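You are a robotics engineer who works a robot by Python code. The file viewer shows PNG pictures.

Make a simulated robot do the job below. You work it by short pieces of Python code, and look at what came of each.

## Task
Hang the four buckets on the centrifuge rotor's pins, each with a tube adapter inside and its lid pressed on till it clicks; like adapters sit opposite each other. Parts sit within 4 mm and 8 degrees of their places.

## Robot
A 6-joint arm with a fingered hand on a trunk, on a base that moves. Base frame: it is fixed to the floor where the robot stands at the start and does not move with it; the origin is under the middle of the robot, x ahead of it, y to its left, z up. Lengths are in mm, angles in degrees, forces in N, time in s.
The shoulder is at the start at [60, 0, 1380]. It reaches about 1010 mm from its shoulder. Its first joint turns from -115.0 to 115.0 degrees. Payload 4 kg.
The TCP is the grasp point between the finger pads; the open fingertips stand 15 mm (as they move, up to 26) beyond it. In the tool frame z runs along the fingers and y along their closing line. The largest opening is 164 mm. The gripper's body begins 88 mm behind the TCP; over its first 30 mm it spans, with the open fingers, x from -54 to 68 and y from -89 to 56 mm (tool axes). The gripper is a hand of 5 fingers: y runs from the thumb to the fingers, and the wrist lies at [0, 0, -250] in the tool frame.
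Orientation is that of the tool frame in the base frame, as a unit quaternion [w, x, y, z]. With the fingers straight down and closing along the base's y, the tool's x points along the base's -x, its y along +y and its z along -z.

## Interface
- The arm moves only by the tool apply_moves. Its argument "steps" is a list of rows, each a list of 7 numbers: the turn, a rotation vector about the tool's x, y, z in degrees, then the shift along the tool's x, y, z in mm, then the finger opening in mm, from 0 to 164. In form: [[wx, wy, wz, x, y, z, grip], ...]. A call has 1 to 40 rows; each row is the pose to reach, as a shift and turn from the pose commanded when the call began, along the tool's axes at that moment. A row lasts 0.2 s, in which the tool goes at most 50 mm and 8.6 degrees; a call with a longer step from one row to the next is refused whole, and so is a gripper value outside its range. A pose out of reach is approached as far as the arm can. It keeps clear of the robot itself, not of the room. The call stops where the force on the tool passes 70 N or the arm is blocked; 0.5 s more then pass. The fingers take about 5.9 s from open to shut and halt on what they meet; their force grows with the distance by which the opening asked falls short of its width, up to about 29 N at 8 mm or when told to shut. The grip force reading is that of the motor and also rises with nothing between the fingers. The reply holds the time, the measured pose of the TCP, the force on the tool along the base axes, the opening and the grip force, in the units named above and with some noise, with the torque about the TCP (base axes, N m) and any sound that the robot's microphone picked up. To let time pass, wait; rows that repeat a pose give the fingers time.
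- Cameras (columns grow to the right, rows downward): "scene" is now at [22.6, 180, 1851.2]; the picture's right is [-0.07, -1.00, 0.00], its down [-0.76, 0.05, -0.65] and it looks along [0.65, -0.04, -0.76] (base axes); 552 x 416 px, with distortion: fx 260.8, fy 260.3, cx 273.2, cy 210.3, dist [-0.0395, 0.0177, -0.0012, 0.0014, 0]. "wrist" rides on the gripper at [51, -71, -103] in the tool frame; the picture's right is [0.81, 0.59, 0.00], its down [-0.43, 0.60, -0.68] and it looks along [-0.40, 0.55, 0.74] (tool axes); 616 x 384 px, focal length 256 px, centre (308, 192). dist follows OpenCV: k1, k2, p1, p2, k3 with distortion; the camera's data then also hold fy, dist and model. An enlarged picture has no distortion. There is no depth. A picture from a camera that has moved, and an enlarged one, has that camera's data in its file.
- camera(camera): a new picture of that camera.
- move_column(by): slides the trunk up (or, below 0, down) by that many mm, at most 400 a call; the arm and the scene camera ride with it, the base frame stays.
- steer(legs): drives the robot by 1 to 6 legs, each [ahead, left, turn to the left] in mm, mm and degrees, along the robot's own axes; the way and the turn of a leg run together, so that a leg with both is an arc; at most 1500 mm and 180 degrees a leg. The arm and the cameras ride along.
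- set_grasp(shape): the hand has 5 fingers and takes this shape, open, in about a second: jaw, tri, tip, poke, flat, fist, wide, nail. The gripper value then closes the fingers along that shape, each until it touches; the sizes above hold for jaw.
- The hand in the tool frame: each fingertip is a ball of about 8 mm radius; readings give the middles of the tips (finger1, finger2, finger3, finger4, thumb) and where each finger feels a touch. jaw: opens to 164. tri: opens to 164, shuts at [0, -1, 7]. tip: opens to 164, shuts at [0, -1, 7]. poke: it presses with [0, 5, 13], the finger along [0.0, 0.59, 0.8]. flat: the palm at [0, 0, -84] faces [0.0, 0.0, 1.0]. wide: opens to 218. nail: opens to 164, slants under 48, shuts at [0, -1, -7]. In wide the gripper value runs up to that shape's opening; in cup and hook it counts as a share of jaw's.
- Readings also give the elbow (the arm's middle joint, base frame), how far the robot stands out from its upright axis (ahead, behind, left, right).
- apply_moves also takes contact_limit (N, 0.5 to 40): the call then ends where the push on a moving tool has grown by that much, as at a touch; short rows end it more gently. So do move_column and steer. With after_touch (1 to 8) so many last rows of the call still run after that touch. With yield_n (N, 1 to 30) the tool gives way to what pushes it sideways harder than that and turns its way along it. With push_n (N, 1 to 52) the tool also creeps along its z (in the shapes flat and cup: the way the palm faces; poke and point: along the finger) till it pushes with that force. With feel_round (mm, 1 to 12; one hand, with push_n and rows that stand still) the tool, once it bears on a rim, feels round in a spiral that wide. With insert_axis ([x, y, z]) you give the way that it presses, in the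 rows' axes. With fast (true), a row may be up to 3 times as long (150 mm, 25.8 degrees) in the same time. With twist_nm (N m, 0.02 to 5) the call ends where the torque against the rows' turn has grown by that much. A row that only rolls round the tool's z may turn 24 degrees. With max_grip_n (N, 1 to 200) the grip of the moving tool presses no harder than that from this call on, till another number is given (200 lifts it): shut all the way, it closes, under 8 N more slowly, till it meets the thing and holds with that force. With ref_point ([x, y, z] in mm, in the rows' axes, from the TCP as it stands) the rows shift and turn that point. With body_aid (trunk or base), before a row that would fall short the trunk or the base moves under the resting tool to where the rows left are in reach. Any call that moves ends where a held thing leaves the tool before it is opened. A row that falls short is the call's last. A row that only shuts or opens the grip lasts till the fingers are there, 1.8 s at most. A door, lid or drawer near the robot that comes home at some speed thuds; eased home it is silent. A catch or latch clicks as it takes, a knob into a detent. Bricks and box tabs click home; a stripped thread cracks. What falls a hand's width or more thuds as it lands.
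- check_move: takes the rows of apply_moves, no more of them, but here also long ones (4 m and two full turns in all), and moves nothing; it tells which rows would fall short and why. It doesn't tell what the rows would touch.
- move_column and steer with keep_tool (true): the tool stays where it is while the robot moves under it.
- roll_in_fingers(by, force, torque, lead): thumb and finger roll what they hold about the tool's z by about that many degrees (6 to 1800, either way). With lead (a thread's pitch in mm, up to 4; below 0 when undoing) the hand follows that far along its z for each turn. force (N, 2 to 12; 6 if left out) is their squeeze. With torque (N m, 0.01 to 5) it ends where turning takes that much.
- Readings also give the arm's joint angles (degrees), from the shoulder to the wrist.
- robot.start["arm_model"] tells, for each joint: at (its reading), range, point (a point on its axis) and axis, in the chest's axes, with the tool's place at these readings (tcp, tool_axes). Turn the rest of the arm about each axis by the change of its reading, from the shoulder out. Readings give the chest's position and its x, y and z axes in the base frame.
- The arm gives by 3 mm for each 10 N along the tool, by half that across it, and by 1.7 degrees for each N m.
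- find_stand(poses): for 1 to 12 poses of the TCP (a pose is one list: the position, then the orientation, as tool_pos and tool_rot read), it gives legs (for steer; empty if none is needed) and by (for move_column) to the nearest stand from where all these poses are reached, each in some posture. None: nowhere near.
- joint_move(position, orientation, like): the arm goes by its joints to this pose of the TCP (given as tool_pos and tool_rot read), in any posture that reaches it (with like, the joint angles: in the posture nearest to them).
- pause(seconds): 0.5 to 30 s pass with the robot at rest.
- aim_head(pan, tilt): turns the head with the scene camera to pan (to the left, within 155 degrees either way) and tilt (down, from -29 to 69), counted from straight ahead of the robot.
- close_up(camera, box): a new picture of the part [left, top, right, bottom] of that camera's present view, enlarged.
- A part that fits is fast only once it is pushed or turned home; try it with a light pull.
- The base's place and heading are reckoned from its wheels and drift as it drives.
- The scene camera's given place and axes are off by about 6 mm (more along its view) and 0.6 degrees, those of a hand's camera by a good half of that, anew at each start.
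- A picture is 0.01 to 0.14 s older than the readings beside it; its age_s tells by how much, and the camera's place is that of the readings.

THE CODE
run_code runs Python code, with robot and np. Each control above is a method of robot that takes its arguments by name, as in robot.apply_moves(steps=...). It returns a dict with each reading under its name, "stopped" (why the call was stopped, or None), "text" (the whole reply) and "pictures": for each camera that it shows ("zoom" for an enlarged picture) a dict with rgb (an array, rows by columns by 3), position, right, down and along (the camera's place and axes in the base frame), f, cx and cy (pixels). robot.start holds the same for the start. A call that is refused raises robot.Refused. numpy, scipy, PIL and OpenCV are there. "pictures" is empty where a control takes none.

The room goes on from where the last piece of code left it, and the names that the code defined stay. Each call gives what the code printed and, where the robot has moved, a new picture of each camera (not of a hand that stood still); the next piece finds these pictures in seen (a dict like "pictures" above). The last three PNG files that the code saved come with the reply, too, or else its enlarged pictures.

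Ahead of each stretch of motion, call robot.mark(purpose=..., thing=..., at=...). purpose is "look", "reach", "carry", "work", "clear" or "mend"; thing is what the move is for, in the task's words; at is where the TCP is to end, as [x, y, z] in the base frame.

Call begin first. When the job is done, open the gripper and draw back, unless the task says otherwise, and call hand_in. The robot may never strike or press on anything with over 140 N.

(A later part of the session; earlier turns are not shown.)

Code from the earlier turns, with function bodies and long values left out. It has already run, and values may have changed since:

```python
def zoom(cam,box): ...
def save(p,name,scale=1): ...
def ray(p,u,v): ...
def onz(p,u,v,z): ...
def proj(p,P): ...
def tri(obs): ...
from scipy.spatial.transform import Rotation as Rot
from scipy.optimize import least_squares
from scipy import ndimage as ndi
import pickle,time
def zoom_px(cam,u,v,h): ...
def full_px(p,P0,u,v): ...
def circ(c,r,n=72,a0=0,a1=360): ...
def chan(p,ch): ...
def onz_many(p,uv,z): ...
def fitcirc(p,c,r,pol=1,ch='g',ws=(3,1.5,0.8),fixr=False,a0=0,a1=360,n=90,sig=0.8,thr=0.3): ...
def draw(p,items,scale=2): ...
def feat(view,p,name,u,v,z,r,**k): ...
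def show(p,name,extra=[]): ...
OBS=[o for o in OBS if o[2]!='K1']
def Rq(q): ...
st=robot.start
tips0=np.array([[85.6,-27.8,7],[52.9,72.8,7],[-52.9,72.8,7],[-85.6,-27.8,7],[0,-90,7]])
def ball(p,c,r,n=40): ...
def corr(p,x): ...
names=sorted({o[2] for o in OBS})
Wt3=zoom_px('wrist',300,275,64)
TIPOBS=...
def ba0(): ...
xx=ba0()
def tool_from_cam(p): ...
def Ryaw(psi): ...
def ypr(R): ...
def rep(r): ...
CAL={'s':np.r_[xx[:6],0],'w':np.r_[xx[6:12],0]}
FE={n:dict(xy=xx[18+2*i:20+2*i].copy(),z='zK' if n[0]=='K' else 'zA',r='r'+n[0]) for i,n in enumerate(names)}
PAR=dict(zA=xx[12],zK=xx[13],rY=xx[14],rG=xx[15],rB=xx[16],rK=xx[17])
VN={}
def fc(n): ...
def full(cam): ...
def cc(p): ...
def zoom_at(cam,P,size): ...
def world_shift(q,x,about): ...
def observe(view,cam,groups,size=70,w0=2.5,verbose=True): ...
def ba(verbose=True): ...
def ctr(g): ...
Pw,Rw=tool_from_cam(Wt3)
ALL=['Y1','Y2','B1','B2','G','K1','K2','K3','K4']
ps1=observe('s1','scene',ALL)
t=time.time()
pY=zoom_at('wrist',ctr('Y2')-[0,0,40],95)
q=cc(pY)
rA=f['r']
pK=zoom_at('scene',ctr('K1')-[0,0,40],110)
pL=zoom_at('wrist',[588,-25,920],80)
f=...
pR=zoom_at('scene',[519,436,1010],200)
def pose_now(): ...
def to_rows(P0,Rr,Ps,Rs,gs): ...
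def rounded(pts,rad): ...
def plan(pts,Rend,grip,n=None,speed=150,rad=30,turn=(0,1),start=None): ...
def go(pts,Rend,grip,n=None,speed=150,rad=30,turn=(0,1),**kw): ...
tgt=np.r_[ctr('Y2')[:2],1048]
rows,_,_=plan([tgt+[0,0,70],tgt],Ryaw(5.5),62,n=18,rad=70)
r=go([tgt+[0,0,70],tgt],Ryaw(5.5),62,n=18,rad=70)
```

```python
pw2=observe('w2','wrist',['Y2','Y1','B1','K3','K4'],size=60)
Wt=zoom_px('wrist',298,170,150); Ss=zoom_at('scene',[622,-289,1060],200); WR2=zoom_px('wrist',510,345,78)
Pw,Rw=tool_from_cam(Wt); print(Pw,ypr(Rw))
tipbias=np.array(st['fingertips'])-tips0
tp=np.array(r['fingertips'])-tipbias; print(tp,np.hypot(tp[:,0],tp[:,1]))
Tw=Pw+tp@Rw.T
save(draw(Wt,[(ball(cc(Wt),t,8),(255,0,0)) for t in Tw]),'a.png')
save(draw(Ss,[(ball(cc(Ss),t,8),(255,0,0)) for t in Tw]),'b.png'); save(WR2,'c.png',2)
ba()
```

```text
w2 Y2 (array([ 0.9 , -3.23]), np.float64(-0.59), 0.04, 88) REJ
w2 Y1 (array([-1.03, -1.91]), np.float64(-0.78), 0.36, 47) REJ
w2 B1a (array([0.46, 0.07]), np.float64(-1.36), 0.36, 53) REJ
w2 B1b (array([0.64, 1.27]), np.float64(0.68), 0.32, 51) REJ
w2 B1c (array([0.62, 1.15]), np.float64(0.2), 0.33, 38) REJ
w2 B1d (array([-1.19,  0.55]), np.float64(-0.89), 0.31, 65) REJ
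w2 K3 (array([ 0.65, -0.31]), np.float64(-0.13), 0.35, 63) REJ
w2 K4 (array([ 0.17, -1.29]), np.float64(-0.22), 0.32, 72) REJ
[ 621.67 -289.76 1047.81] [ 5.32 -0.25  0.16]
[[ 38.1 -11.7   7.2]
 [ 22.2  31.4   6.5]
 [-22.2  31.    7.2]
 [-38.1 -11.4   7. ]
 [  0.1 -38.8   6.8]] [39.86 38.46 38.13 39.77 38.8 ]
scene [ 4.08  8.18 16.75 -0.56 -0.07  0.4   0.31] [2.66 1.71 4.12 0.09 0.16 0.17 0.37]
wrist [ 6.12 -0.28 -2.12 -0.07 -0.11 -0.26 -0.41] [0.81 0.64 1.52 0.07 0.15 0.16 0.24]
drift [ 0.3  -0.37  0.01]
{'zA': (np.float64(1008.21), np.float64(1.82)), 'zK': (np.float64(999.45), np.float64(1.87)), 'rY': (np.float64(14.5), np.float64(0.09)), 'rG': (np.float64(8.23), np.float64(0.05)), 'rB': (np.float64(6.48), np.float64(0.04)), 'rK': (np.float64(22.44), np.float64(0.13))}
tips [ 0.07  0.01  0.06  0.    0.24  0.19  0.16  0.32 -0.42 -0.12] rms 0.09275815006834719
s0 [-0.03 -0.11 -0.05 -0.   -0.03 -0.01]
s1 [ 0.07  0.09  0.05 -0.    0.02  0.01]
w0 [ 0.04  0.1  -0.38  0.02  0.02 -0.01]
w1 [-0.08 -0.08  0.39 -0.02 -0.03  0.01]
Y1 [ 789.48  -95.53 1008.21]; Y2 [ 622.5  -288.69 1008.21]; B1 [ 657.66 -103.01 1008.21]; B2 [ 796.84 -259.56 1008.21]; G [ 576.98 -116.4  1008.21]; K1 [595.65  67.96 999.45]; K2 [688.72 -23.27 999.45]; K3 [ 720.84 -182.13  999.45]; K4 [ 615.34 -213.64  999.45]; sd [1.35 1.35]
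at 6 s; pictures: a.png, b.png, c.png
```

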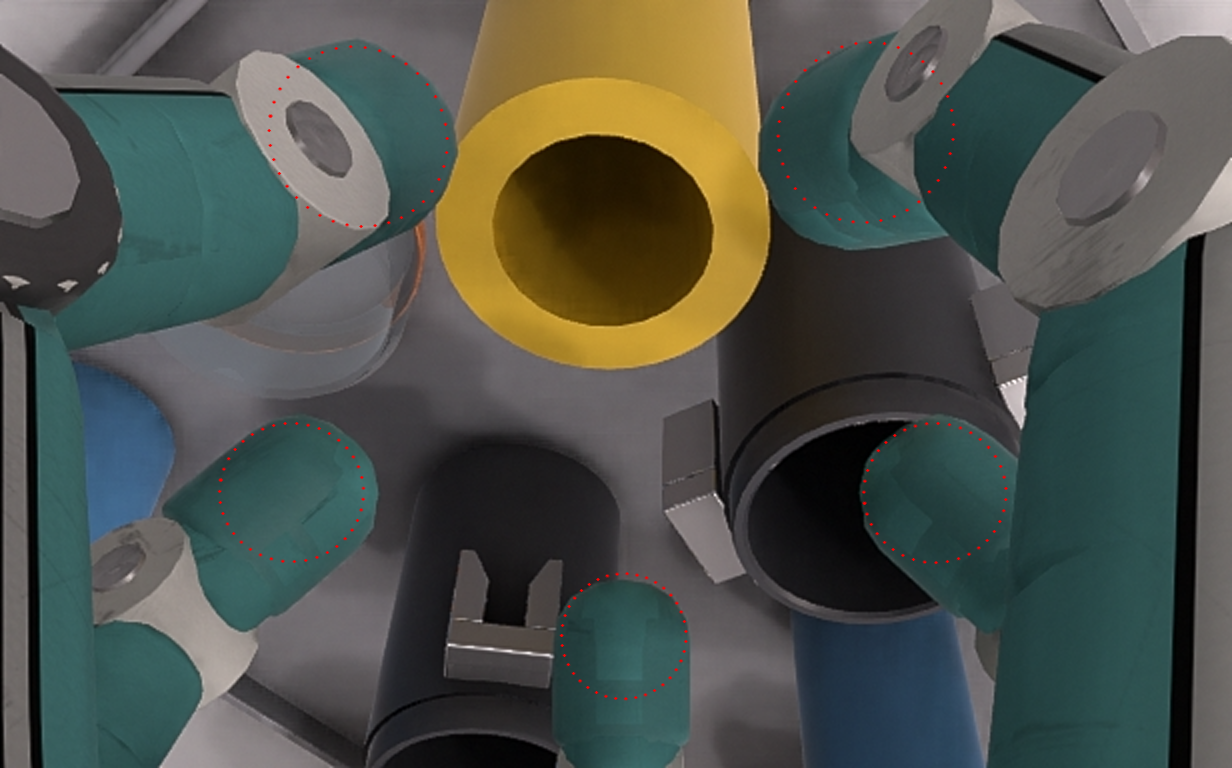

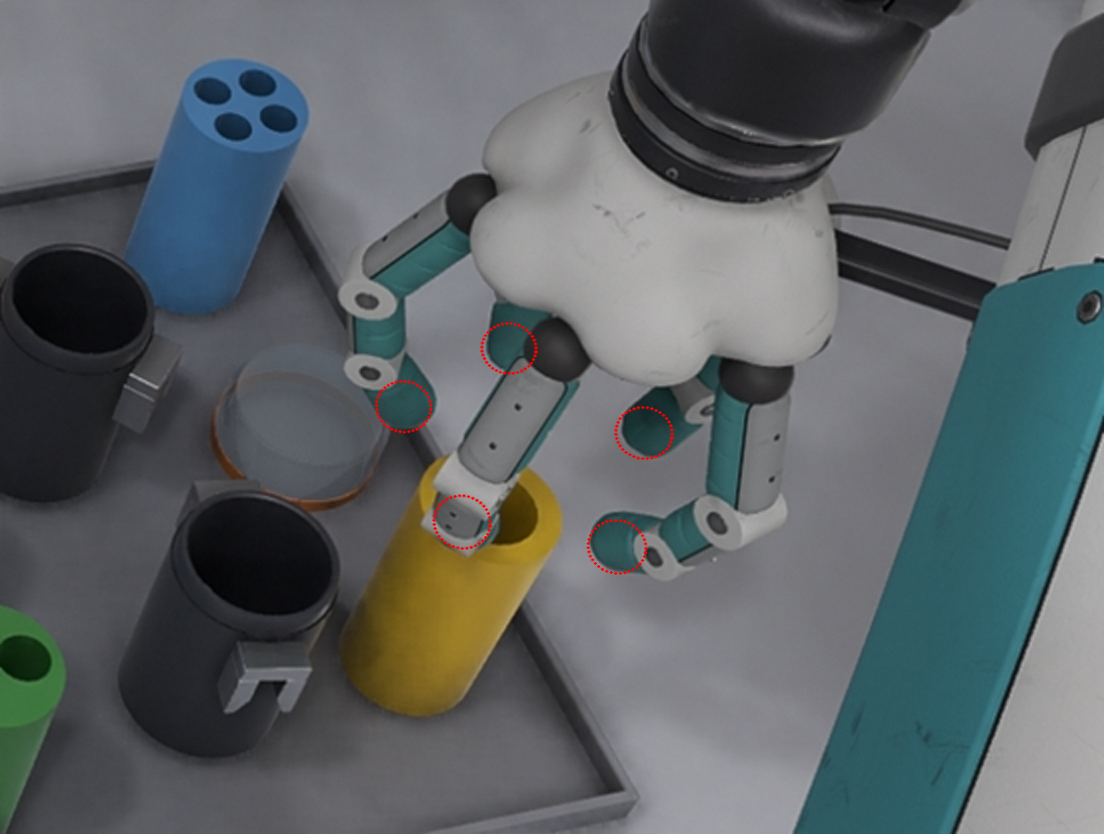

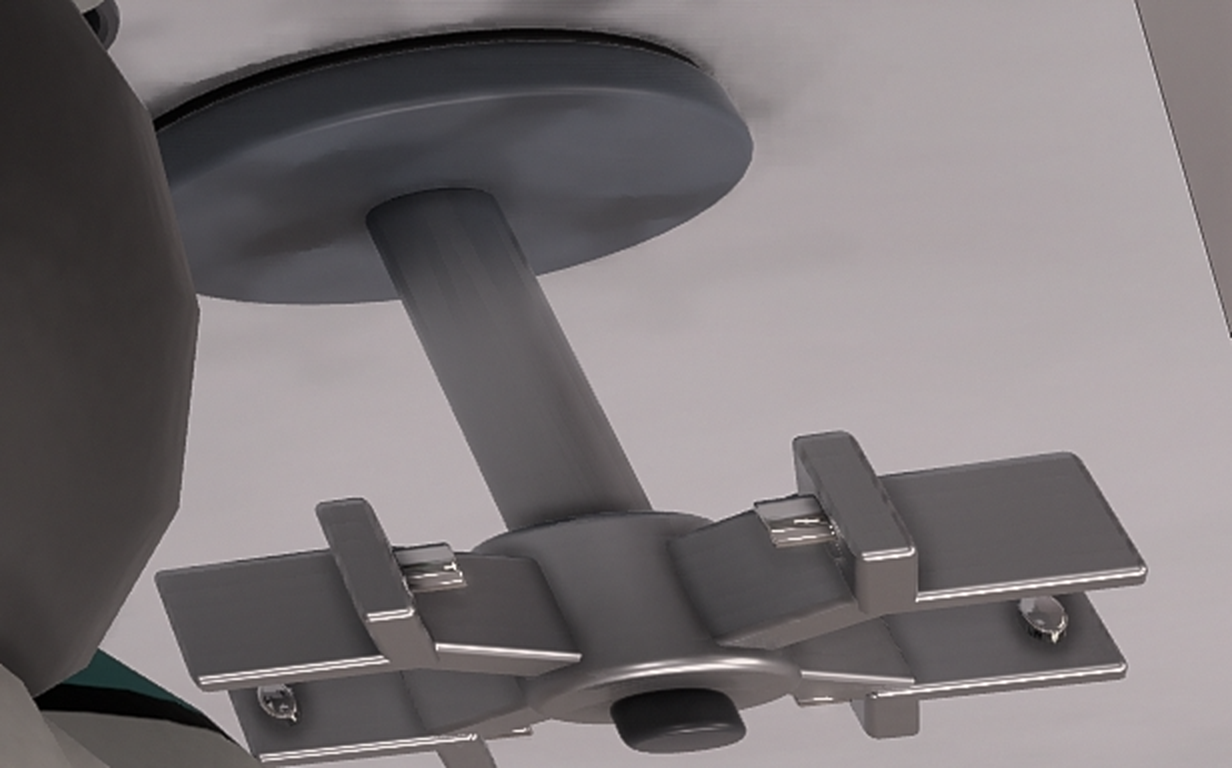

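```python
def findcirc(q,c,r,rng=8,pol=1,ch='g',scales=(0.94,0.97,1,1.03),a0=0,a1=360,**k):
    g=ndi.gaussian_filter(np.log(np.maximum(chan(q,ch),0)+15),1.2);best=None
    for s in scales:
        for dx in np.arange(-rng,rng+.01,0.5):
            for dy in np.arange(-rng,rng+.01,0.5):
                c2=np.array(c)+[dx,dy,0]
                a=proj(q,circ(c2,r*s+.6,36,a0,a1));b=proj(q,circ(c2,r*s-.6,36,a0,a1))
                d=pol*(ndi.map_coordinates(g,[a[:,1],a[:,0]],order=1,mode='nearest')-ndi.map_coordinates(g,[b[:,1],b[:,0]],order=1,mode='nearest'))
                sc=np.clip(d,-.3,.3).mean()
                if best is None or sc>best[0]: best=(sc,c2,r*s)
    return fitcirc(q,best[1],best[2],pol=pol,ch=ch,ws=(1,.7),a0=a0,a1=a1,**k)
ims=[]
for p,g in zip(pw2,['Y2','Y1','B1','K3','K4']):
    it=[]
    for n in [n for n in FE if n.startswith(g)]:
        f=findcirc(cc(p),fc(n),PAR[FE[n]['r']],rng=12 if g!='B1' else 9,scales=(0.95,0.98))
        print(n,f['c']-fc(n),f['r']/PAR[FE[n]['r']],f['rms'],f['n']); it+=[(f['uv'],(255,0,0)),(proj(cc(p),circ(fc(n),PAR[FE[n]['r']])),(0,255,0))]
        p.setdefault('fits',{})[n]=f
    ims.append(draw(p,it,1))
save(np.vstack([np.hstack(ims[:2]),np.hstack(ims[2:4]),np.hstack([ims[4],ims[4]*0])]),'a.png')
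```

```text
Y2 [ 0.9  -3.23  0.  ] 0.9592570008724111 0.03685507648218583 88
Y1 [ -6.11 -10.72   0.  ] 0.96493398370892 0.07191947802752377 90
B1a [9.24 0.76 0.  ] 0.992726350012723 0.31224917680120107 35
B1b [-5.49  5.16  0.  ] 0.9684011160394299 0.0307468218979823 90
B1c [-4.79  5.28  0.  ] 0.9716366366479734 0.02505356558554237 45
B1d [-1.18  0.67  0.  ] 0.8796052322871245 0.36728502910798544 66
K3 [-2.85 -7.04  0.  ] 0.958926233276361 0.05504469139938826 67
K4 [ 1.25 -6.12  0.  ] 0.9598177174264597 0.03793001761781158 55
at 6 s; pictures: a.png
```

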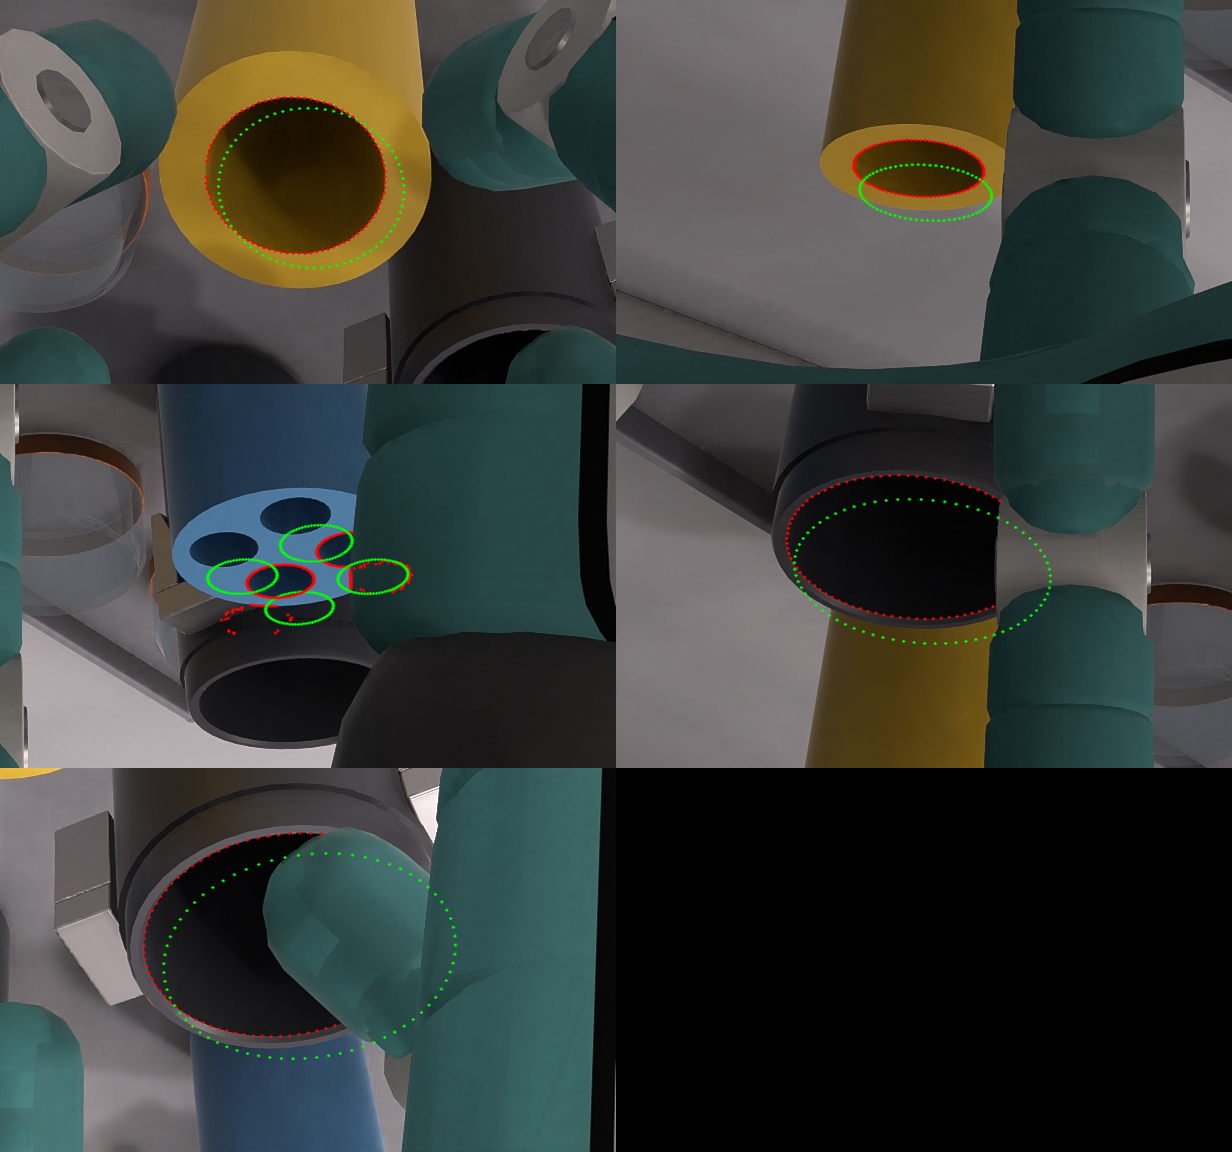

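```python
for p,n,m in [(pw2[0],'Y2','Y2'),(pw2[1],'Y1','Y1'),(pw2[2],'B1b','B1a'),(pw2[2],'B1c','B1d'),(pw2[3],'K3','K3'),(pw2[4],'K4','K4')]:
    OBS.append(('w2',p,m,p['fits'][n]['uv']))
for n,u,v in [('B1b',224,549-384),('B1c',296,515-384),('K2',290,699-384)]:
    q=cc(pw2[2]);f=findcirc(q,onz(q,u,v,fc(n)[2]),PAR[FE[n]['r']],rng=3,scales=(0.965,));print(n,f['c']-fc(n),f['r']/PAR[FE[n]['r']],f['rms'],f['n']);OBS.append(('w2',pw2[2],n,f['uv']))
ps2=observe('s2','scene',['Y1','B1','B2','G','K1','K2','K3','K4'],verbose=False)
print(ps1[0]['position'],ps2[0]['position'],ps1[0]['along']*100,ps2[0]['along']*100)
import inspect
PRI=dict(s=[6,6,15,.6,.6,.6,2],w=[4,4,6,.35,.35,.35,2],v=[.4,.4,.4,.06,.06,.06],ts=1.0,tw=0.5)
def ba(verbose=True):
    views=sorted({o[0] for o in OBS}); fn=[n for n in FE if any(o[2]==n for o in OBS)]; pn=[k for k in PAR if any(k in (FE[n]['z'],FE[n]['r']) for n in fn)]
    x0=np.r_[CAL['s'],CAL['w'],np.zeros(3),[PAR[k] for k in pn],np.concatenate([FE[n]['xy'] for n in fn]),np.zeros(6*len(views))]
    ip=17;iF=ip+len(pn);iv=iF+2*len(fn)
    def cam(x,v,p,cache):
        if id(p) not in cache:
            q=corr(p,x[:7] if v[0]=='s' else x[7:14]); k=views.index(v)
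            q=world_shift(q,x[iv+6*k:iv+6*k+6],q['position'])
            if v[1:]=='0': q=world_shift(q,np.r_[x[14:16],0,0,0,x[16]],np.zeros(3))
            cache[id(p)]=q
        return cache[id(p)]
    def fun(x):
        cache={}
        res=[x[:7]/PRI['s'],x[7:14]/PRI['w'],x[14:17]/[2,2,.2],x[iv:]/np.tile(PRI['v'],len(views))]
        for v,p,P,uv in TIPOBS:
            q=corr(p,x[:7] if v[0]=='s' else x[7:14]); res.append((proj(q,P)[0]-uv)/q['f']*((P-q['position'])@q['along'])/PRI['t'+v[0]])
        for v,p,n,uv in OBS:
            q=cam(x,v,p,cache); i=fn.index(n)
            P=onz_many(q,uv[::5],x[ip+pn.index(FE[n]['z'])])
            res.append((np.hypot(*(P[:,:2]-x[iF+2*i:iF+2+2*i]).T)-x[ip+pn.index(FE[n]['r'])])/0.25)
        return np.concatenate(res)
    s=least_squares(fun,x0,method='lm'); sd=np.sqrt(np.diag(np.linalg.inv(s.jac.T@s.jac))); x=s.x
    CAL['s']=x[:7];CAL['w']=x[7:14]
    for i,k in enumerate(pn): PAR[k]=x[ip+i]
    for i,n in enumerate(fn): FE[n]['xy']=x[iF+2*i:iF+2*i+2]
    for k,v in enumerate(views): VN[v]=x[iv+6*k:iv+6*k+6]
    if verbose:
        print('cost',round(2*s.cost,1));print('scene',x[:7],sd[:7]);print('wrist',x[7:14],sd[7:14]);print('drift',x[14:17])
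        print({k:'%.2f+-%.2f'%(x[ip+i],sd[ip+i]) for i,k in enumerate(pn)})
        n0=17+6*len(views);print('tips',s.fun[n0:n0+2*len(TIPOBS)],'rms',s.fun[n0+2*len(TIPOBS):].std()*.25)
        for v in views: print(v,VN[v],end=' ')
        print()
        for g in ALL: print(g,ctr(g)[:2],end='; ')
        print('sd',sd[iF:iF+2])
ba()
PRI['ts']=50;ba()
PRI['ts']=1;PRI['v']=[1,1,1,.15,.15,.15];ba()
```

```text
B1b [ -1.18 -10.8    0.  ] 0.9688436268664452 0.029073805049799936 90
B1c [ -0.47 -10.68   0.  ] 0.9674367155176515 0.034572745669285504 90
K2 [ -1.41 -12.88   0.  ] 0.9469318380134897 0.11777594122922 61
[  93.5  159.2 1851.3] [  93.9  159.  1851.3] [ 64.81  -4.35 -76.03] [ 64.78  -4.34 -76.05]
cost 284.2
scene [-5.46  7.31  1.96 -0.58 -0.04  0.37  0.18] [2.03 1.62 3.45 0.07 0.14 0.15 0.42]
wrist [ 5.69 -1.14 -6.52 -0.02 -0.07 -0.23 -0.25] [0.75 0.53 1.05 0.06 0.12 0.14 0.2 ]
drift [-1.33 -0.17  0.02]
{'zA': '1000.72+-0.85', 'zK': '991.84+-0.87', 'rY': '14.86+-0.04', 'rG': '8.43+-0.03', 'rB': '6.64+-0.02', 'rK': '22.98+-0.06'}
tips [ 0.95 -0.14  1.84  0.56  1.11 -1.16 -1.71 -1.47 -0.5   1.13] rms 0.103156994511794
s0 [-0.14 -0.   -0.05  0.02 -0.01 -0.02] s1 [0.02 0.08 0.02 0.01 0.03 0.01] s2 [-0.05  0.08 -0.03  0.01  0.02  0.01] w0 [ 0.09 -0.   -0.73  0.04 -0.01  0.  ] w1 [ 0.1  -0.33  0.1  -0.01 -0.05  0.02] w2 [-0.01  0.18  0.69 -0.04  0.04 -0.05] 
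Y1 [796.5  -91.97]; Y2 [ 625.63 -289.95]; B1 [661.55 -99.67]; B2 [ 804.16 -260.07]; G [ 578.96 -113.38]; K1 [597.96  75.46]; K2 [693.25 -17.93]; K3 [ 726.2  -180.69]; K4 [ 618.21 -213.02]; sd [0.77 0.88]
cost 267.0
scene [-8.7   8.45 -3.66 -0.55  0.    0.34  0.61] [3.31 1.91 5.27 0.07 0.16 0.18 0.44]
wrist [ 5.91 -0.84 -5.34  0.01 -0.07 -0.25 -0.35] [0.89 1.25 4.24 0.06 0.15 0.16 0.21]
drift [-1.75 -0.08  0.02]
{'zA': '999.22+-2.28', 'zK': '990.31+-2.28', 'rY': '14.91+-0.05', 'rG': '8.46+-0.03', 'rB': '6.66+-0.02', 'rK': '23.05+-0.07'}
tips [ 0.38 -0.02  0.07 -0.    0.05 -0.04 -0.02 -0.05  0.01  0.01] rms 0.10258866959665938
s0 [-0.08 -0.07 -0.03  0.01 -0.03 -0.02] s1 [ 0.06  0.05  0.01 -0.01  0.02  0.01] s2 [-0.01  0.06 -0.    0.    0.01  0.01] w0 [ 0.01  0.07 -0.6   0.05 -0.01  0.01] w1 [-0.13 -0.22  0.25 -0.01 -0.05  0.03] w2 [ 0.14  0.11  0.38 -0.05  0.05 -0.04] 
Y1 [797.53 -90.28]; Y2 [ 626.22 -288.91]; B1 [662.15 -98.03]; B2 [ 805.32 -258.87]; G [ 579.28 -111.8 ]; K1 [598.25  77.59]; K2 [693.9  -16.06]; K3 [ 727.06 -179.28]; K4 [ 618.73 -211.74]; sd [2.07 3.03]
cost 263.0
scene [-1.55  8.4   6.98 -0.53 -0.06  0.33  0.34] [2.5  1.79 3.96 0.1  0.17 0.17 0.47]
wrist [ 5.74 -0.72 -4.48 -0.01 -0.04 -0.26 -0.4 ] [0.84 0.71 1.71 0.1  0.16 0.17 0.24]
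drift [-0.48 -0.47  0.04]
{'zA': '1002.54+-1.45', 'zK': '993.73+-1.48', 'rY': '14.74+-0.06', 'rG': '8.36+-0.04', 'rB': '6.58+-0.03', 'rK': '22.79+-0.10'}
tips [ 0.48 -0.    1.16  0.38  0.71 -0.62 -1.03 -0.68 -0.39  0.77] rms 0.10068969035515683
s0 [-0.46  0.09 -0.14  0.03 -0.02 -0.02] s1 [0.08 0.22 0.05 0.02 0.04 0.02] s2 [-0.02  0.21  0.01  0.02  0.03  0.02] w0 [ 0.34 -0.2  -1.71  0.05 -0.04 -0.  ] w1 [ 0.64 -0.38 -0.62 -0.02 -0.08  0.03] w2 [-0.58  0.06  2.41 -0.08  0.04 -0.06] 
Y1 [794.67 -93.01]; Y2 [ 625.32 -289.43]; B1 [ 660.79 -100.78]; B2 [ 802.41 -259.67]; G [ 578.88 -114.46]; K1 [597.57  72.79]; K2 [692.18 -19.71]; K3 [ 725.   -181.04]; K4 [ 617.91 -213.18]; sd [1.25 1.47]
at 6 s; pictures: 098_zoom.png, 100_zoom.png, 102_zoom.png
```

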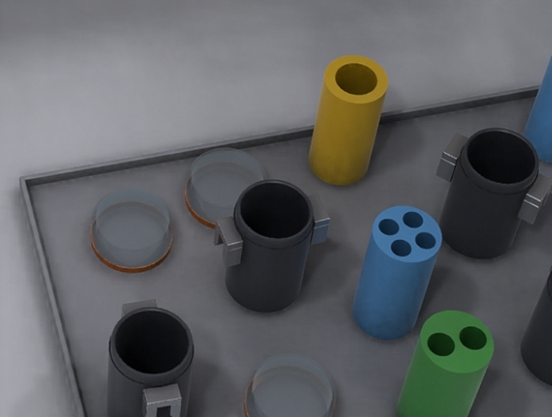

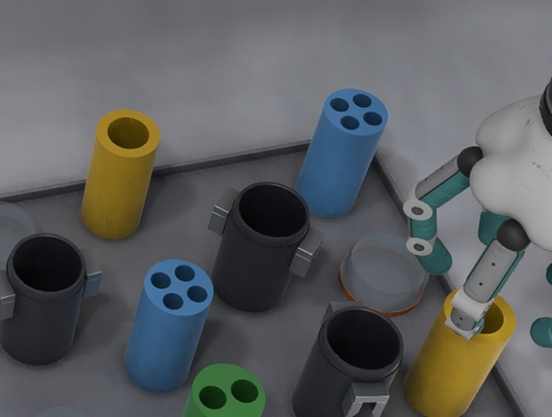

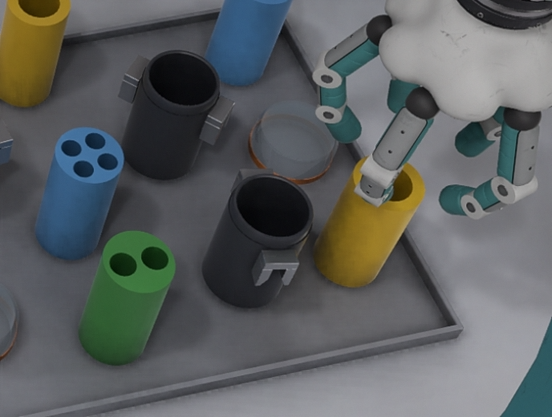

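```python
FA=np.radians([-18,54,126,198,270])
def tips_at(rr,z=7): return np.c_[rr*np.cos(FA),rr*np.sin(FA),np.full(5,z)]
Tw=Pw+tips_at(38.8)@Rw.T
for i,uv in enumerate([(852,138),(937,490),(623,645),(303,489),(361,134)]): TIPOBS.append(('w2',Wt,Tw[i],np.array(uv)/2))
for i,uv in [(2,(408,403)),(4,(648,428)),(0,(615,539))]: TIPOBS.append(('s2',Ss,Tw[i],np.array(uv)/2))
PRI.update(v=[.6,.6,.6,.1,.1,.1],ts=1.2,tw=0.6);ba()
q=cc(pw2[0]);f=findcirc(q,ctr('Y2'),PAR['rY'],rng=3,scales=(1,));s=PAR['rY']/f['r'];cY=q['position']+(f['c']-q['position'])*s;print(cY,s)
save(draw(Wt,[(ball(cc(Wt),t,8),(255,0,0)) for t in Tw]),'a.png')
save(draw(Ss,[(ball(cc(Ss),t,8),(255,0,0)) for t in Tw]+[(proj(cc(Ss),circ(cY,22.5)),(0,255,0))]),'b.png')
```

```text
cost 283.4
scene [-5.61  7.88  3.7  -0.56  0.06  0.37  0.35] [2.14 1.54 3.48 0.07 0.14 0.14 0.44]
wrist [ 5.87 -0.25 -3.59 -0.01 -0.08 -0.22 -0.39] [0.41 0.32 0.83 0.07 0.12 0.12 0.21]
drift [-1.07 -0.27  0.04]
{'zA': '1000.52+-0.98', 'zK': '991.67+-1.00', 'rY': '14.82+-0.05', 'rG': '8.41+-0.03', 'rB': '6.62+-0.02', 'rK': '22.92+-0.07'}
tips [ 0.45 -0.32  1.47  0.24  1.04 -0.98 -1.08 -1.21 -0.35  0.65  0.02  1.07  0.04 -0.24  0.18 -0.98 -0.36 -0.53  0.59  1.43  0.16  0.01 -0.29  0.81  1.36  0.08] rms 0.10169900491135173
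s0 [-0.15  0.17 -0.16  0.1  -0.04  0.02] s1 [ 0.13  0.29 -0.04  0.08  0.01  0.07] s2 [ 0.04  0.29 -0.06  0.09  0.01  0.07] w0 [ 0.06 -0.2  -1.1   0.05 -0.03 -0.  ] w1 [ 0.16 -0.4  -0.13 -0.01 -0.06  0.03] w2 [-0.24 -0.15  1.49 -0.06  0.04 -0.05] 
Y1 [796.82 -91.04]; Y2 [ 626.38 -288.39]; B1 [662.21 -98.71]; B2 [ 804.45 -258.63]; G [ 579.83 -112.38]; K1 [598.79  75.89]; K2 [693.83 -17.23]; K3 [ 726.69 -179.49]; K4 [ 618.99 -211.71]; sd [0.89 0.9 ]
[ 626.44 -288.24  999.73] 1.0051873984364195
at 6 s; pictures: a.png, b.png
```

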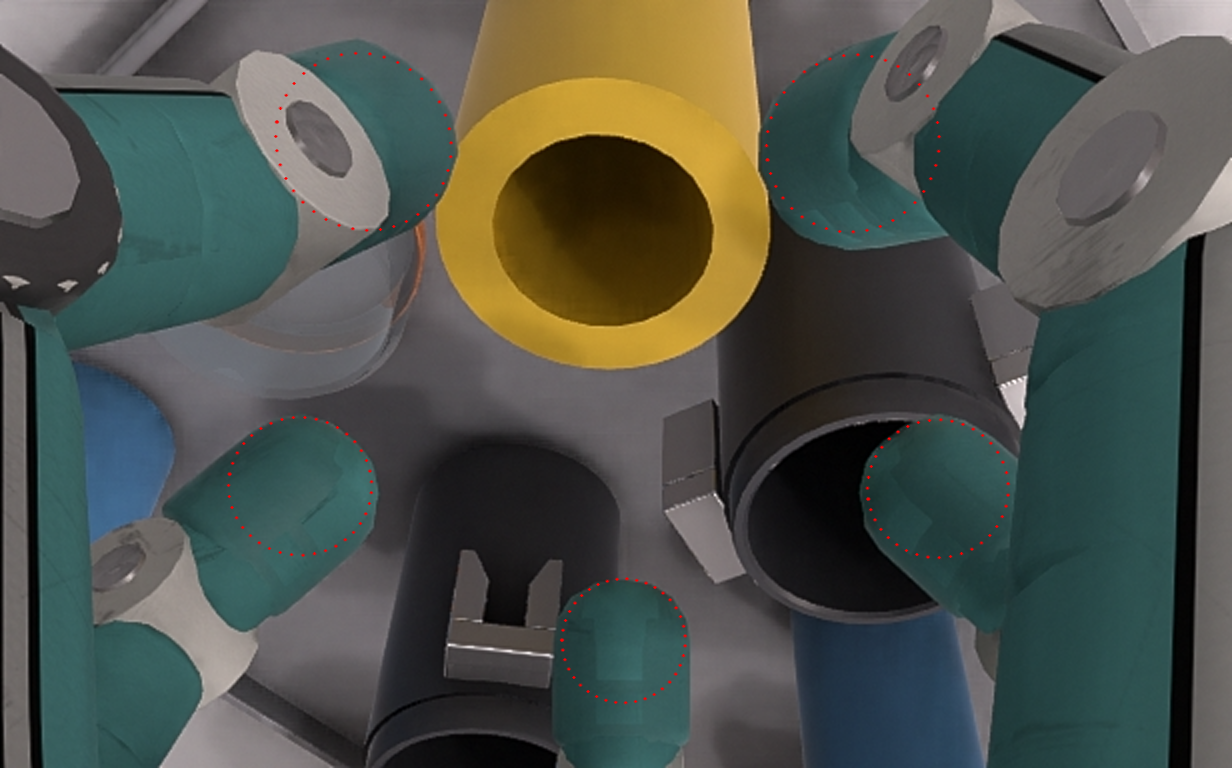

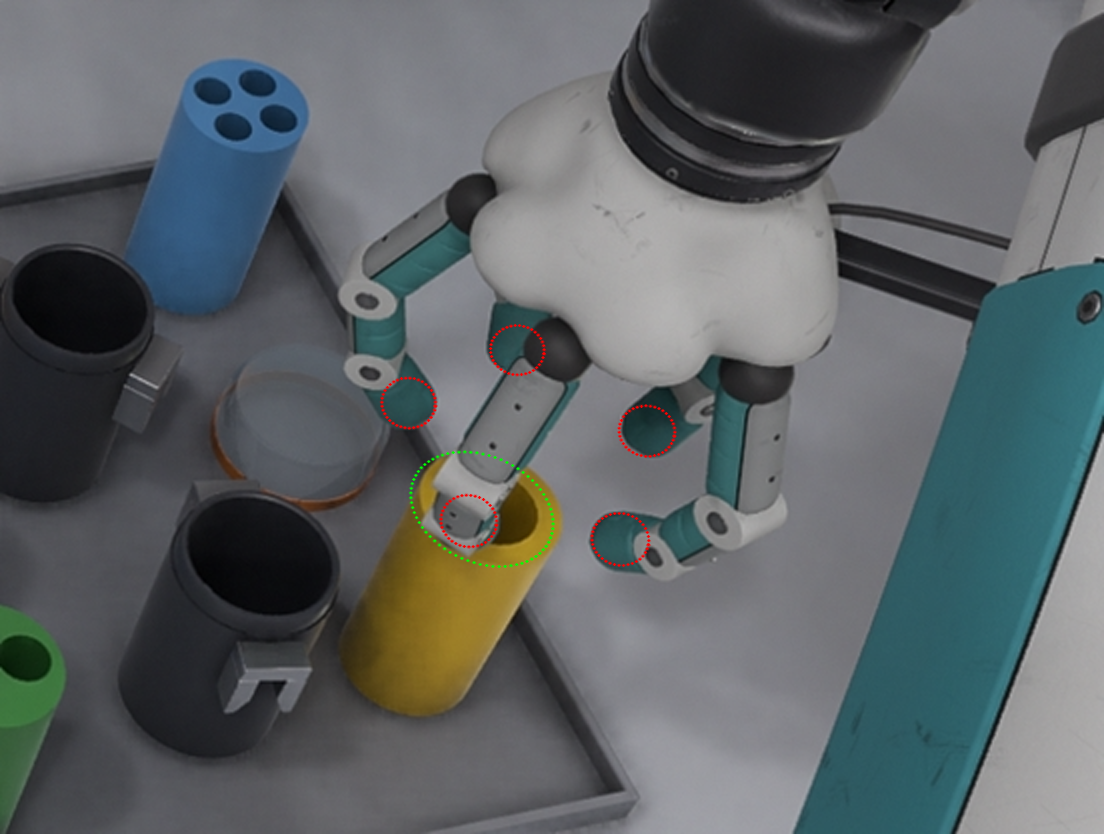

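```python
tgt=np.array([626.2,-288.7,1000.5])
robot.mark(purpose='reach',thing='yellow tube adapter',at=tgt.tolist())
r=go([tgt+[0,0,25],tgt],Ryaw(5.5),56,n=5,rad=20)
def locate(p,n,c=None,rng=4,r=None,**k):
    q=cc(p); r=r or PAR[FE[n]['r']]; f=findcirc(q,fc(n) if c is None else c,r,rng=rng,scales=(0.98,1.02),**k)
    s=r/f['r']; f['P']=q['position']+(f['c']-q['position'])*s; print(n,'on plane',f['c'],'by size',f['P'],'rms %.2f n %d'%(f['rms'],f['n'])); return f
p=zoom_at('wrist',ctr('Y2'),75); f=locate(p,'Y2'); OBS.append(('w3',p,'Y2',f['uv']))
Pw,Rw=tool_from_cam(p);Tw=Pw+tips_at(35.8)@Rw.T
Ss3=zoom_at('scene',[622,-289,1010],200)
save(draw(p,[(ball(cc(p),t,8),(255,0,0)) for t in Tw]+[(f['uv'],(0,255,0))]),'a.png')
save(draw(Ss3,[(ball(cc(Ss3),t,8),(255,0,0)) for t in Tw]+[(proj(cc(Ss3),circ(f['P'],22.5)),(0,255,0))]),'b.png')
```

```text
clock: 7.8
tool_pos: [626.6, -288.6, 1001.9]
wrist_force: [-0.5, -0.2, -0.6]
moment: [0.03, 0.03, -0.02]
opening: 54.8
grip_force: 0.0
fingertips: [[32.9, -11.1, 7.3], [21.7, 28.6, 6.7], [-21.8, 28.8, 7.0], [-34.1, -12.0, 6.4], [-0.6, -36.0, 6.5]]
joint angles: [28.3, 52.2, 0.0, 93.6, -0.3, 34.1, -123.7]
joints allow a turn about the tool's z of: [290.0, -50.0]
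robot x, y, heading: [68.2, -20.8, 0.1]
chest position: [72.7, -21.0, 1379.2]
stopped: None | by cam [ 626.12 -289.03 1001.84] [ 5.55  0.06 -0.09] | read ypr [ 5.5   0.11 -0.12]
rows 5 miss [-0.08 -0.33  1.34]
Y2 on plane [ 625.56 -288.04 1000.52] by size [ 625.67 -287.87 1000.29] rms 0.04 n 79
at 8 s; pictures: scene, wrist, a.png, b.png
```

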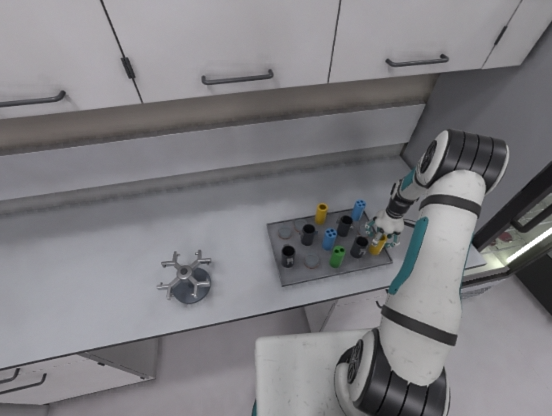

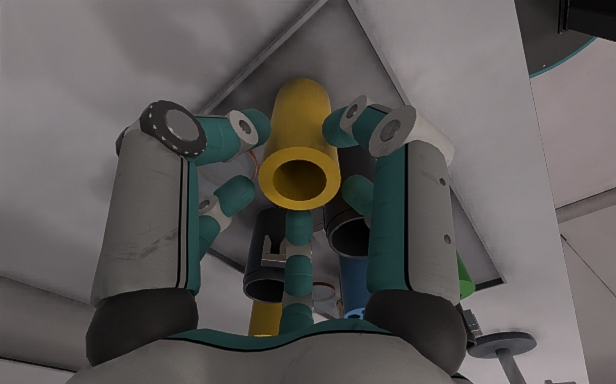

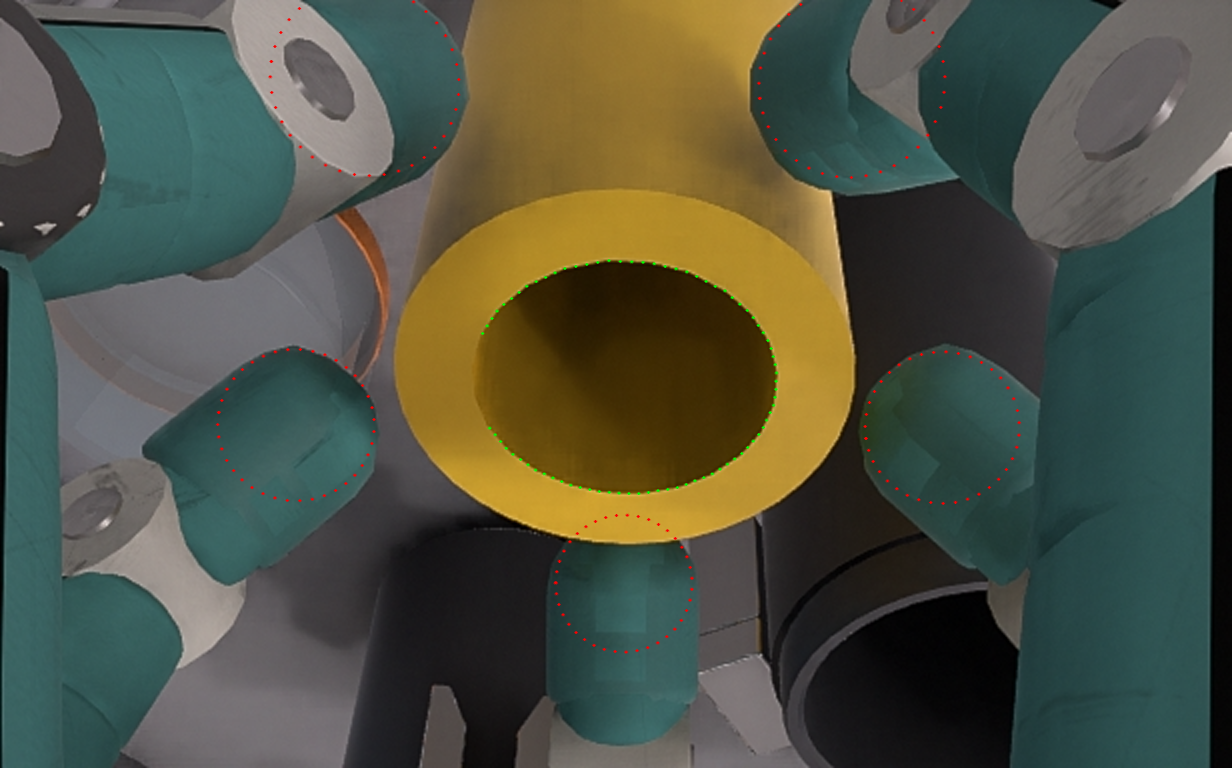

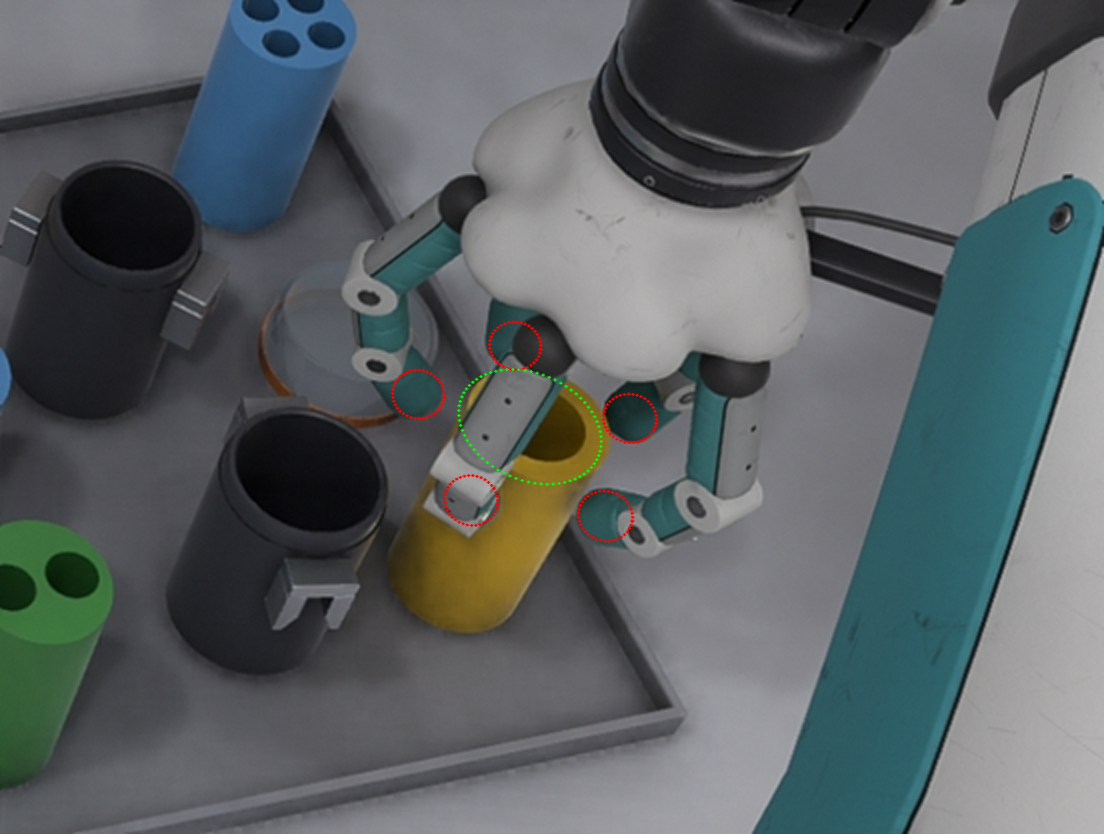

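```python
ps3=observe('s3','scene',['B1','B2','G','K3','K4'],verbose=False,w0=3.5)
for i,uv in [(2,(417,395)),(4,(631,417)),(0,(604,515))]: TIPOBS.append(('s3',Ss3,Tw[i],np.array(uv)/2))
for i,uv in enumerate([(846,84),(941,424),(623,583),(297,424),(369,80)]): TIPOBS.append(('w3',p,Tw[i],np.array(uv)/2))
PRI.update(v=[2.5,2.5,2.5,.2,.2,.2],vs=[.2,.2,.2,.02,.02,.02],ts=1.0,tw=0.6)
def ba(verbose=True):
    views=sorted({o[0] for o in OBS}); fn=[n for n in FE if any(o[2]==n for o in OBS)]; pn=[k for k in PAR if any(k in (FE[n]['z'],FE[n]['r']) for n in fn)]
    x0=np.r_[CAL['s'],CAL['w'],np.zeros(3),[PAR[k] for k in pn],np.concatenate([FE[n]['xy'] for n in fn]),np.zeros(6*len(views))]
    ip=17;iF=ip+len(pn);iv=iF+2*len(fn)
    piv={o[0]:(tool_from_cam(o[1])[0] if o[0][0]=='w' else o[1]['position']) for o in OBS}
    def cam(x,v,p,cache):
        if id(p) not in cache:
            q=corr(p,x[:7] if v[0]=='s' else x[7:14]); k=views.index(v)
            q=world_shift(q,x[iv+6*k:iv+6*k+6],piv[v])
            if v[1:]=='0': q=world_shift(q,np.r_[x[14:16],0,0,0,x[16]],np.zeros(3))
            cache[id(p)]=q
        return cache[id(p)]
    pv=np.concatenate([PRI['v'] if v[0]=='w' else PRI['vs'] for v in views])
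    def fun(x):
        cache={}
        res=[x[:7]/PRI['s'],x[7:14]/PRI['w'],x[14:17]/[2,2,.2],x[iv:]/pv]
        for v,p,P,uv in TIPOBS:
            q=corr(p,x[:7] if v[0]=='s' else x[7:14])
            if v[0]=='s':
                w='w'+v[1:];k=views.index(w);d=x[iv+6*k:iv+6*k+6];P=P+d[:3]+np.cross(np.radians(d[3:]),P-piv[w])
            res.append((proj(q,P)[0]-uv)/q['f']*((P-q['position'])@q['along'])/PRI['t'+v[0]])
        for v,p,n,uv in OBS:
            q=cam(x,v,p,cache); i=fn.index(n)
            P=onz_many(q,uv[::5],x[ip+pn.index(FE[n]['z'])])
            res.append((np.hypot(*(P[:,:2]-x[iF+2*i:iF+2+2*i]).T)-x[ip+pn.index(FE[n]['r'])])/0.25)
        return np.concatenate(res)
    s=least_squares(fun,x0,method='lm'); sd=np.sqrt(np.diag(np.linalg.inv(s.jac.T@s.jac))); x=s.x
    CAL['s']=x[:7];CAL['w']=x[7:14]
    for i,k in enumerate(pn): PAR[k]=x[ip+i]
    for i,n in enumerate(fn): FE[n]['xy']=x[iF+2*i:iF+2*i+2]
    for k,v in enumerate(views): VN[v]=x[iv+6*k:iv+6*k+6]
    if verbose:
        print('cost',round(2*s.cost,1));print('scene',x[:7],sd[:7]);print('wrist',x[7:14],sd[7:14]);print('drift',x[14:17])
        print({k:'%.2f+-%.2f'%(x[ip+i],sd[ip+i]) for i,k in enumerate(pn)})
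        n0=17+6*len(views);print('tips',s.fun[n0:n0+2*len(TIPOBS)],'rms',s.fun[n0+2*len(TIPOBS):].std()*.25)
        for v in views:
            if v[0]=='w': print(v,VN[v])
        for g in ALL: print(g,ctr(g)[:2],end='; ')
        print('sd',sd[iF:iF+2])
ba(); f=locate(p,'Y2'); print(Rw.T@(f['P']-Pw)); pY3=p
pY3b=zoom_at('wrist',ctr('Y2')-[0,0,85],60); save(pY3b,'a.png')
```

```text
cost 305.8
scene [ 1.72  8.55 16.32 -0.57  0.01  0.38  0.41] [2.52 1.85 3.99 0.06 0.14 0.14 0.38]
wrist [ 5.85 -0.15 -3.92  0.02 -0.04 -0.2  -0.29] [0.4  0.35 0.62 0.11 0.14 0.14 0.19]
drift [ 0.44 -0.3   0.  ]
{'zA': '1005.35+-1.42', 'zK': '996.66+-1.44', 'rY': '14.55+-0.06', 'rG': '8.26+-0.04', 'rB': '6.50+-0.03', 'rK': '22.50+-0.09'}
tips [ 0.27 -0.39 -0.15  0.42 -0.15  0.3  -0.97  0.41 -1.13  0.5  -0.17  1.09 -0.18 -0.32  0.02 -1.05 -0.45 -0.56  0.53  1.46  0.24 -0.56  1.08  0.55  2.78  0.29
 -0.31 -0.81  0.05 -0.02  0.69  0.37  0.56 -0.02 -0.13  0.56  0.05 -0.03 -0.09  0.16 -0.51  0.32] rms 0.09832527653853756
w0 [ 1.26 -0.02 -2.85  0.07 -0.06  0.02]
w1 [ 1.48 -0.17 -1.85 -0.01 -0.09  0.01]
w2 [-1.46  0.18  3.36 -0.05 -0.   -0.07]
w3 [-0.43  0.25  2.64  0.03 -0.01  0.  ]
Y1 [791.42 -95.45]; Y2 [ 624.06 -289.26]; B1 [ 659.27 -102.94]; B2 [ 798.89 -260.05]; G [ 578.39 -116.34]; K1 [597.03  68.57]; K2 [690.32 -22.92]; K3 [ 722.58 -182.3 ]; K4 [ 616.81 -213.93]; sd [1.45 1.49]
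Y2 on plane [ 623.27 -291.37 1005.35] by size [ 624.65 -289.27 1002.38] rms 0.04 n 79
[ 1.49 -0.1  -0.55]
at 8 s; pictures: a.png
```

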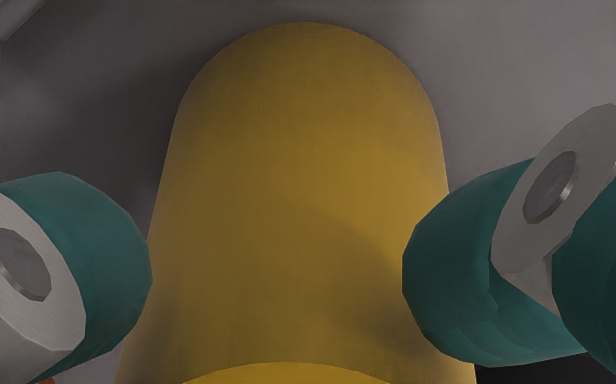

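```python
q=cc(pY3b)
for L in (93,94,95,96,97):
    g=fitcirc(q,f['P']-[0,0,L],22.05,pol=-1,ch='or',ws=(2,1),fixr=True,a0=175,a1=305); print(L,g['c']-f['P'],g['rms'],g['n'])
g=fitcirc(cc(pY3),f['P'],22.05,pol=-1,ch='or',ws=(1,.7),a0=-30,a1=150);print(g['c'],g['r'],g['rms'])
robot.mark(purpose='reach',thing='yellow tube adapter',at=[625,-289.1,1001.8])
r=robot.apply_moves(steps=[[0,0,0,1.2,0,0,52],[0,0,0,1.2,0,0,0]],max_grip_n=15); rep(r)
p=zoom_at('wrist',ctr('Y2'),75); f=locate(p,'Y2',c=f['P']);Pw,Rw=tool_from_cam(p);print(Rw.T@(f['P']-Pw)); save(p,'a.png',2)
```

```text
93 [ -0.26  -0.43 -93.  ] 0.036572672851269986 90
94 [ -0.08  -0.17 -94.  ] 0.026408262393640455 90
95 [  0.1    0.08 -95.  ] 0.030095069328054152 90
96 [  0.28   0.34 -96.  ] 0.048114959503471603 90
97 [  0.45   0.61 -97.  ] 0.06948142734434926 90
[ 624.65 -289.23 1002.38] 22.06112533064258 0.04345068272168387
clock: 9.2
tool_pos: [624.0, -288.3, 1000.7]
wrist_force: [0.3, -0.1, 0.2]
moment: [-0.05, -0.01, -0.02]
opening: 41.2
grip_force: 15.5
fingertips: [[25.1, -7.4, 5.4], [16.5, 21.6, 5.8], [-15.8, 22.0, 5.6], [-26.2, -8.1, 6.1], [0.1, -27.6, 6.2]]
touch: [[21.0, -6.7, 6.3], [13.2, 18.7, 6.2], [-13.1, 18.3, 6.4], [-21.2, -7.7, 6.0], [0.1, -22.6, 6.0]]
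joint angles: [28.4, 52.1, 0.0, 93.9, -0.3, 33.9, -123.8]
joints allow a turn about the tool's z of: [290.0, -50.0]
robot x, y, heading: [68.2, -20.8, 0.1]
chest position: [72.5, -20.7, 1378.9]
stopped: None | by cam [ 624.59 -289.33 1000.89] [ 5.62  0.07 -0.12] | read ypr [ 5.5   0.11 -0.12]
Y2 on plane [ 625.1  -288.34 1002.38] by size [ 625.12 -288.3  1002.34] rms 0.04 n 81
[-0.62  0.97 -1.46]
at 9 s; pictures: scene, wrist, a.png
```

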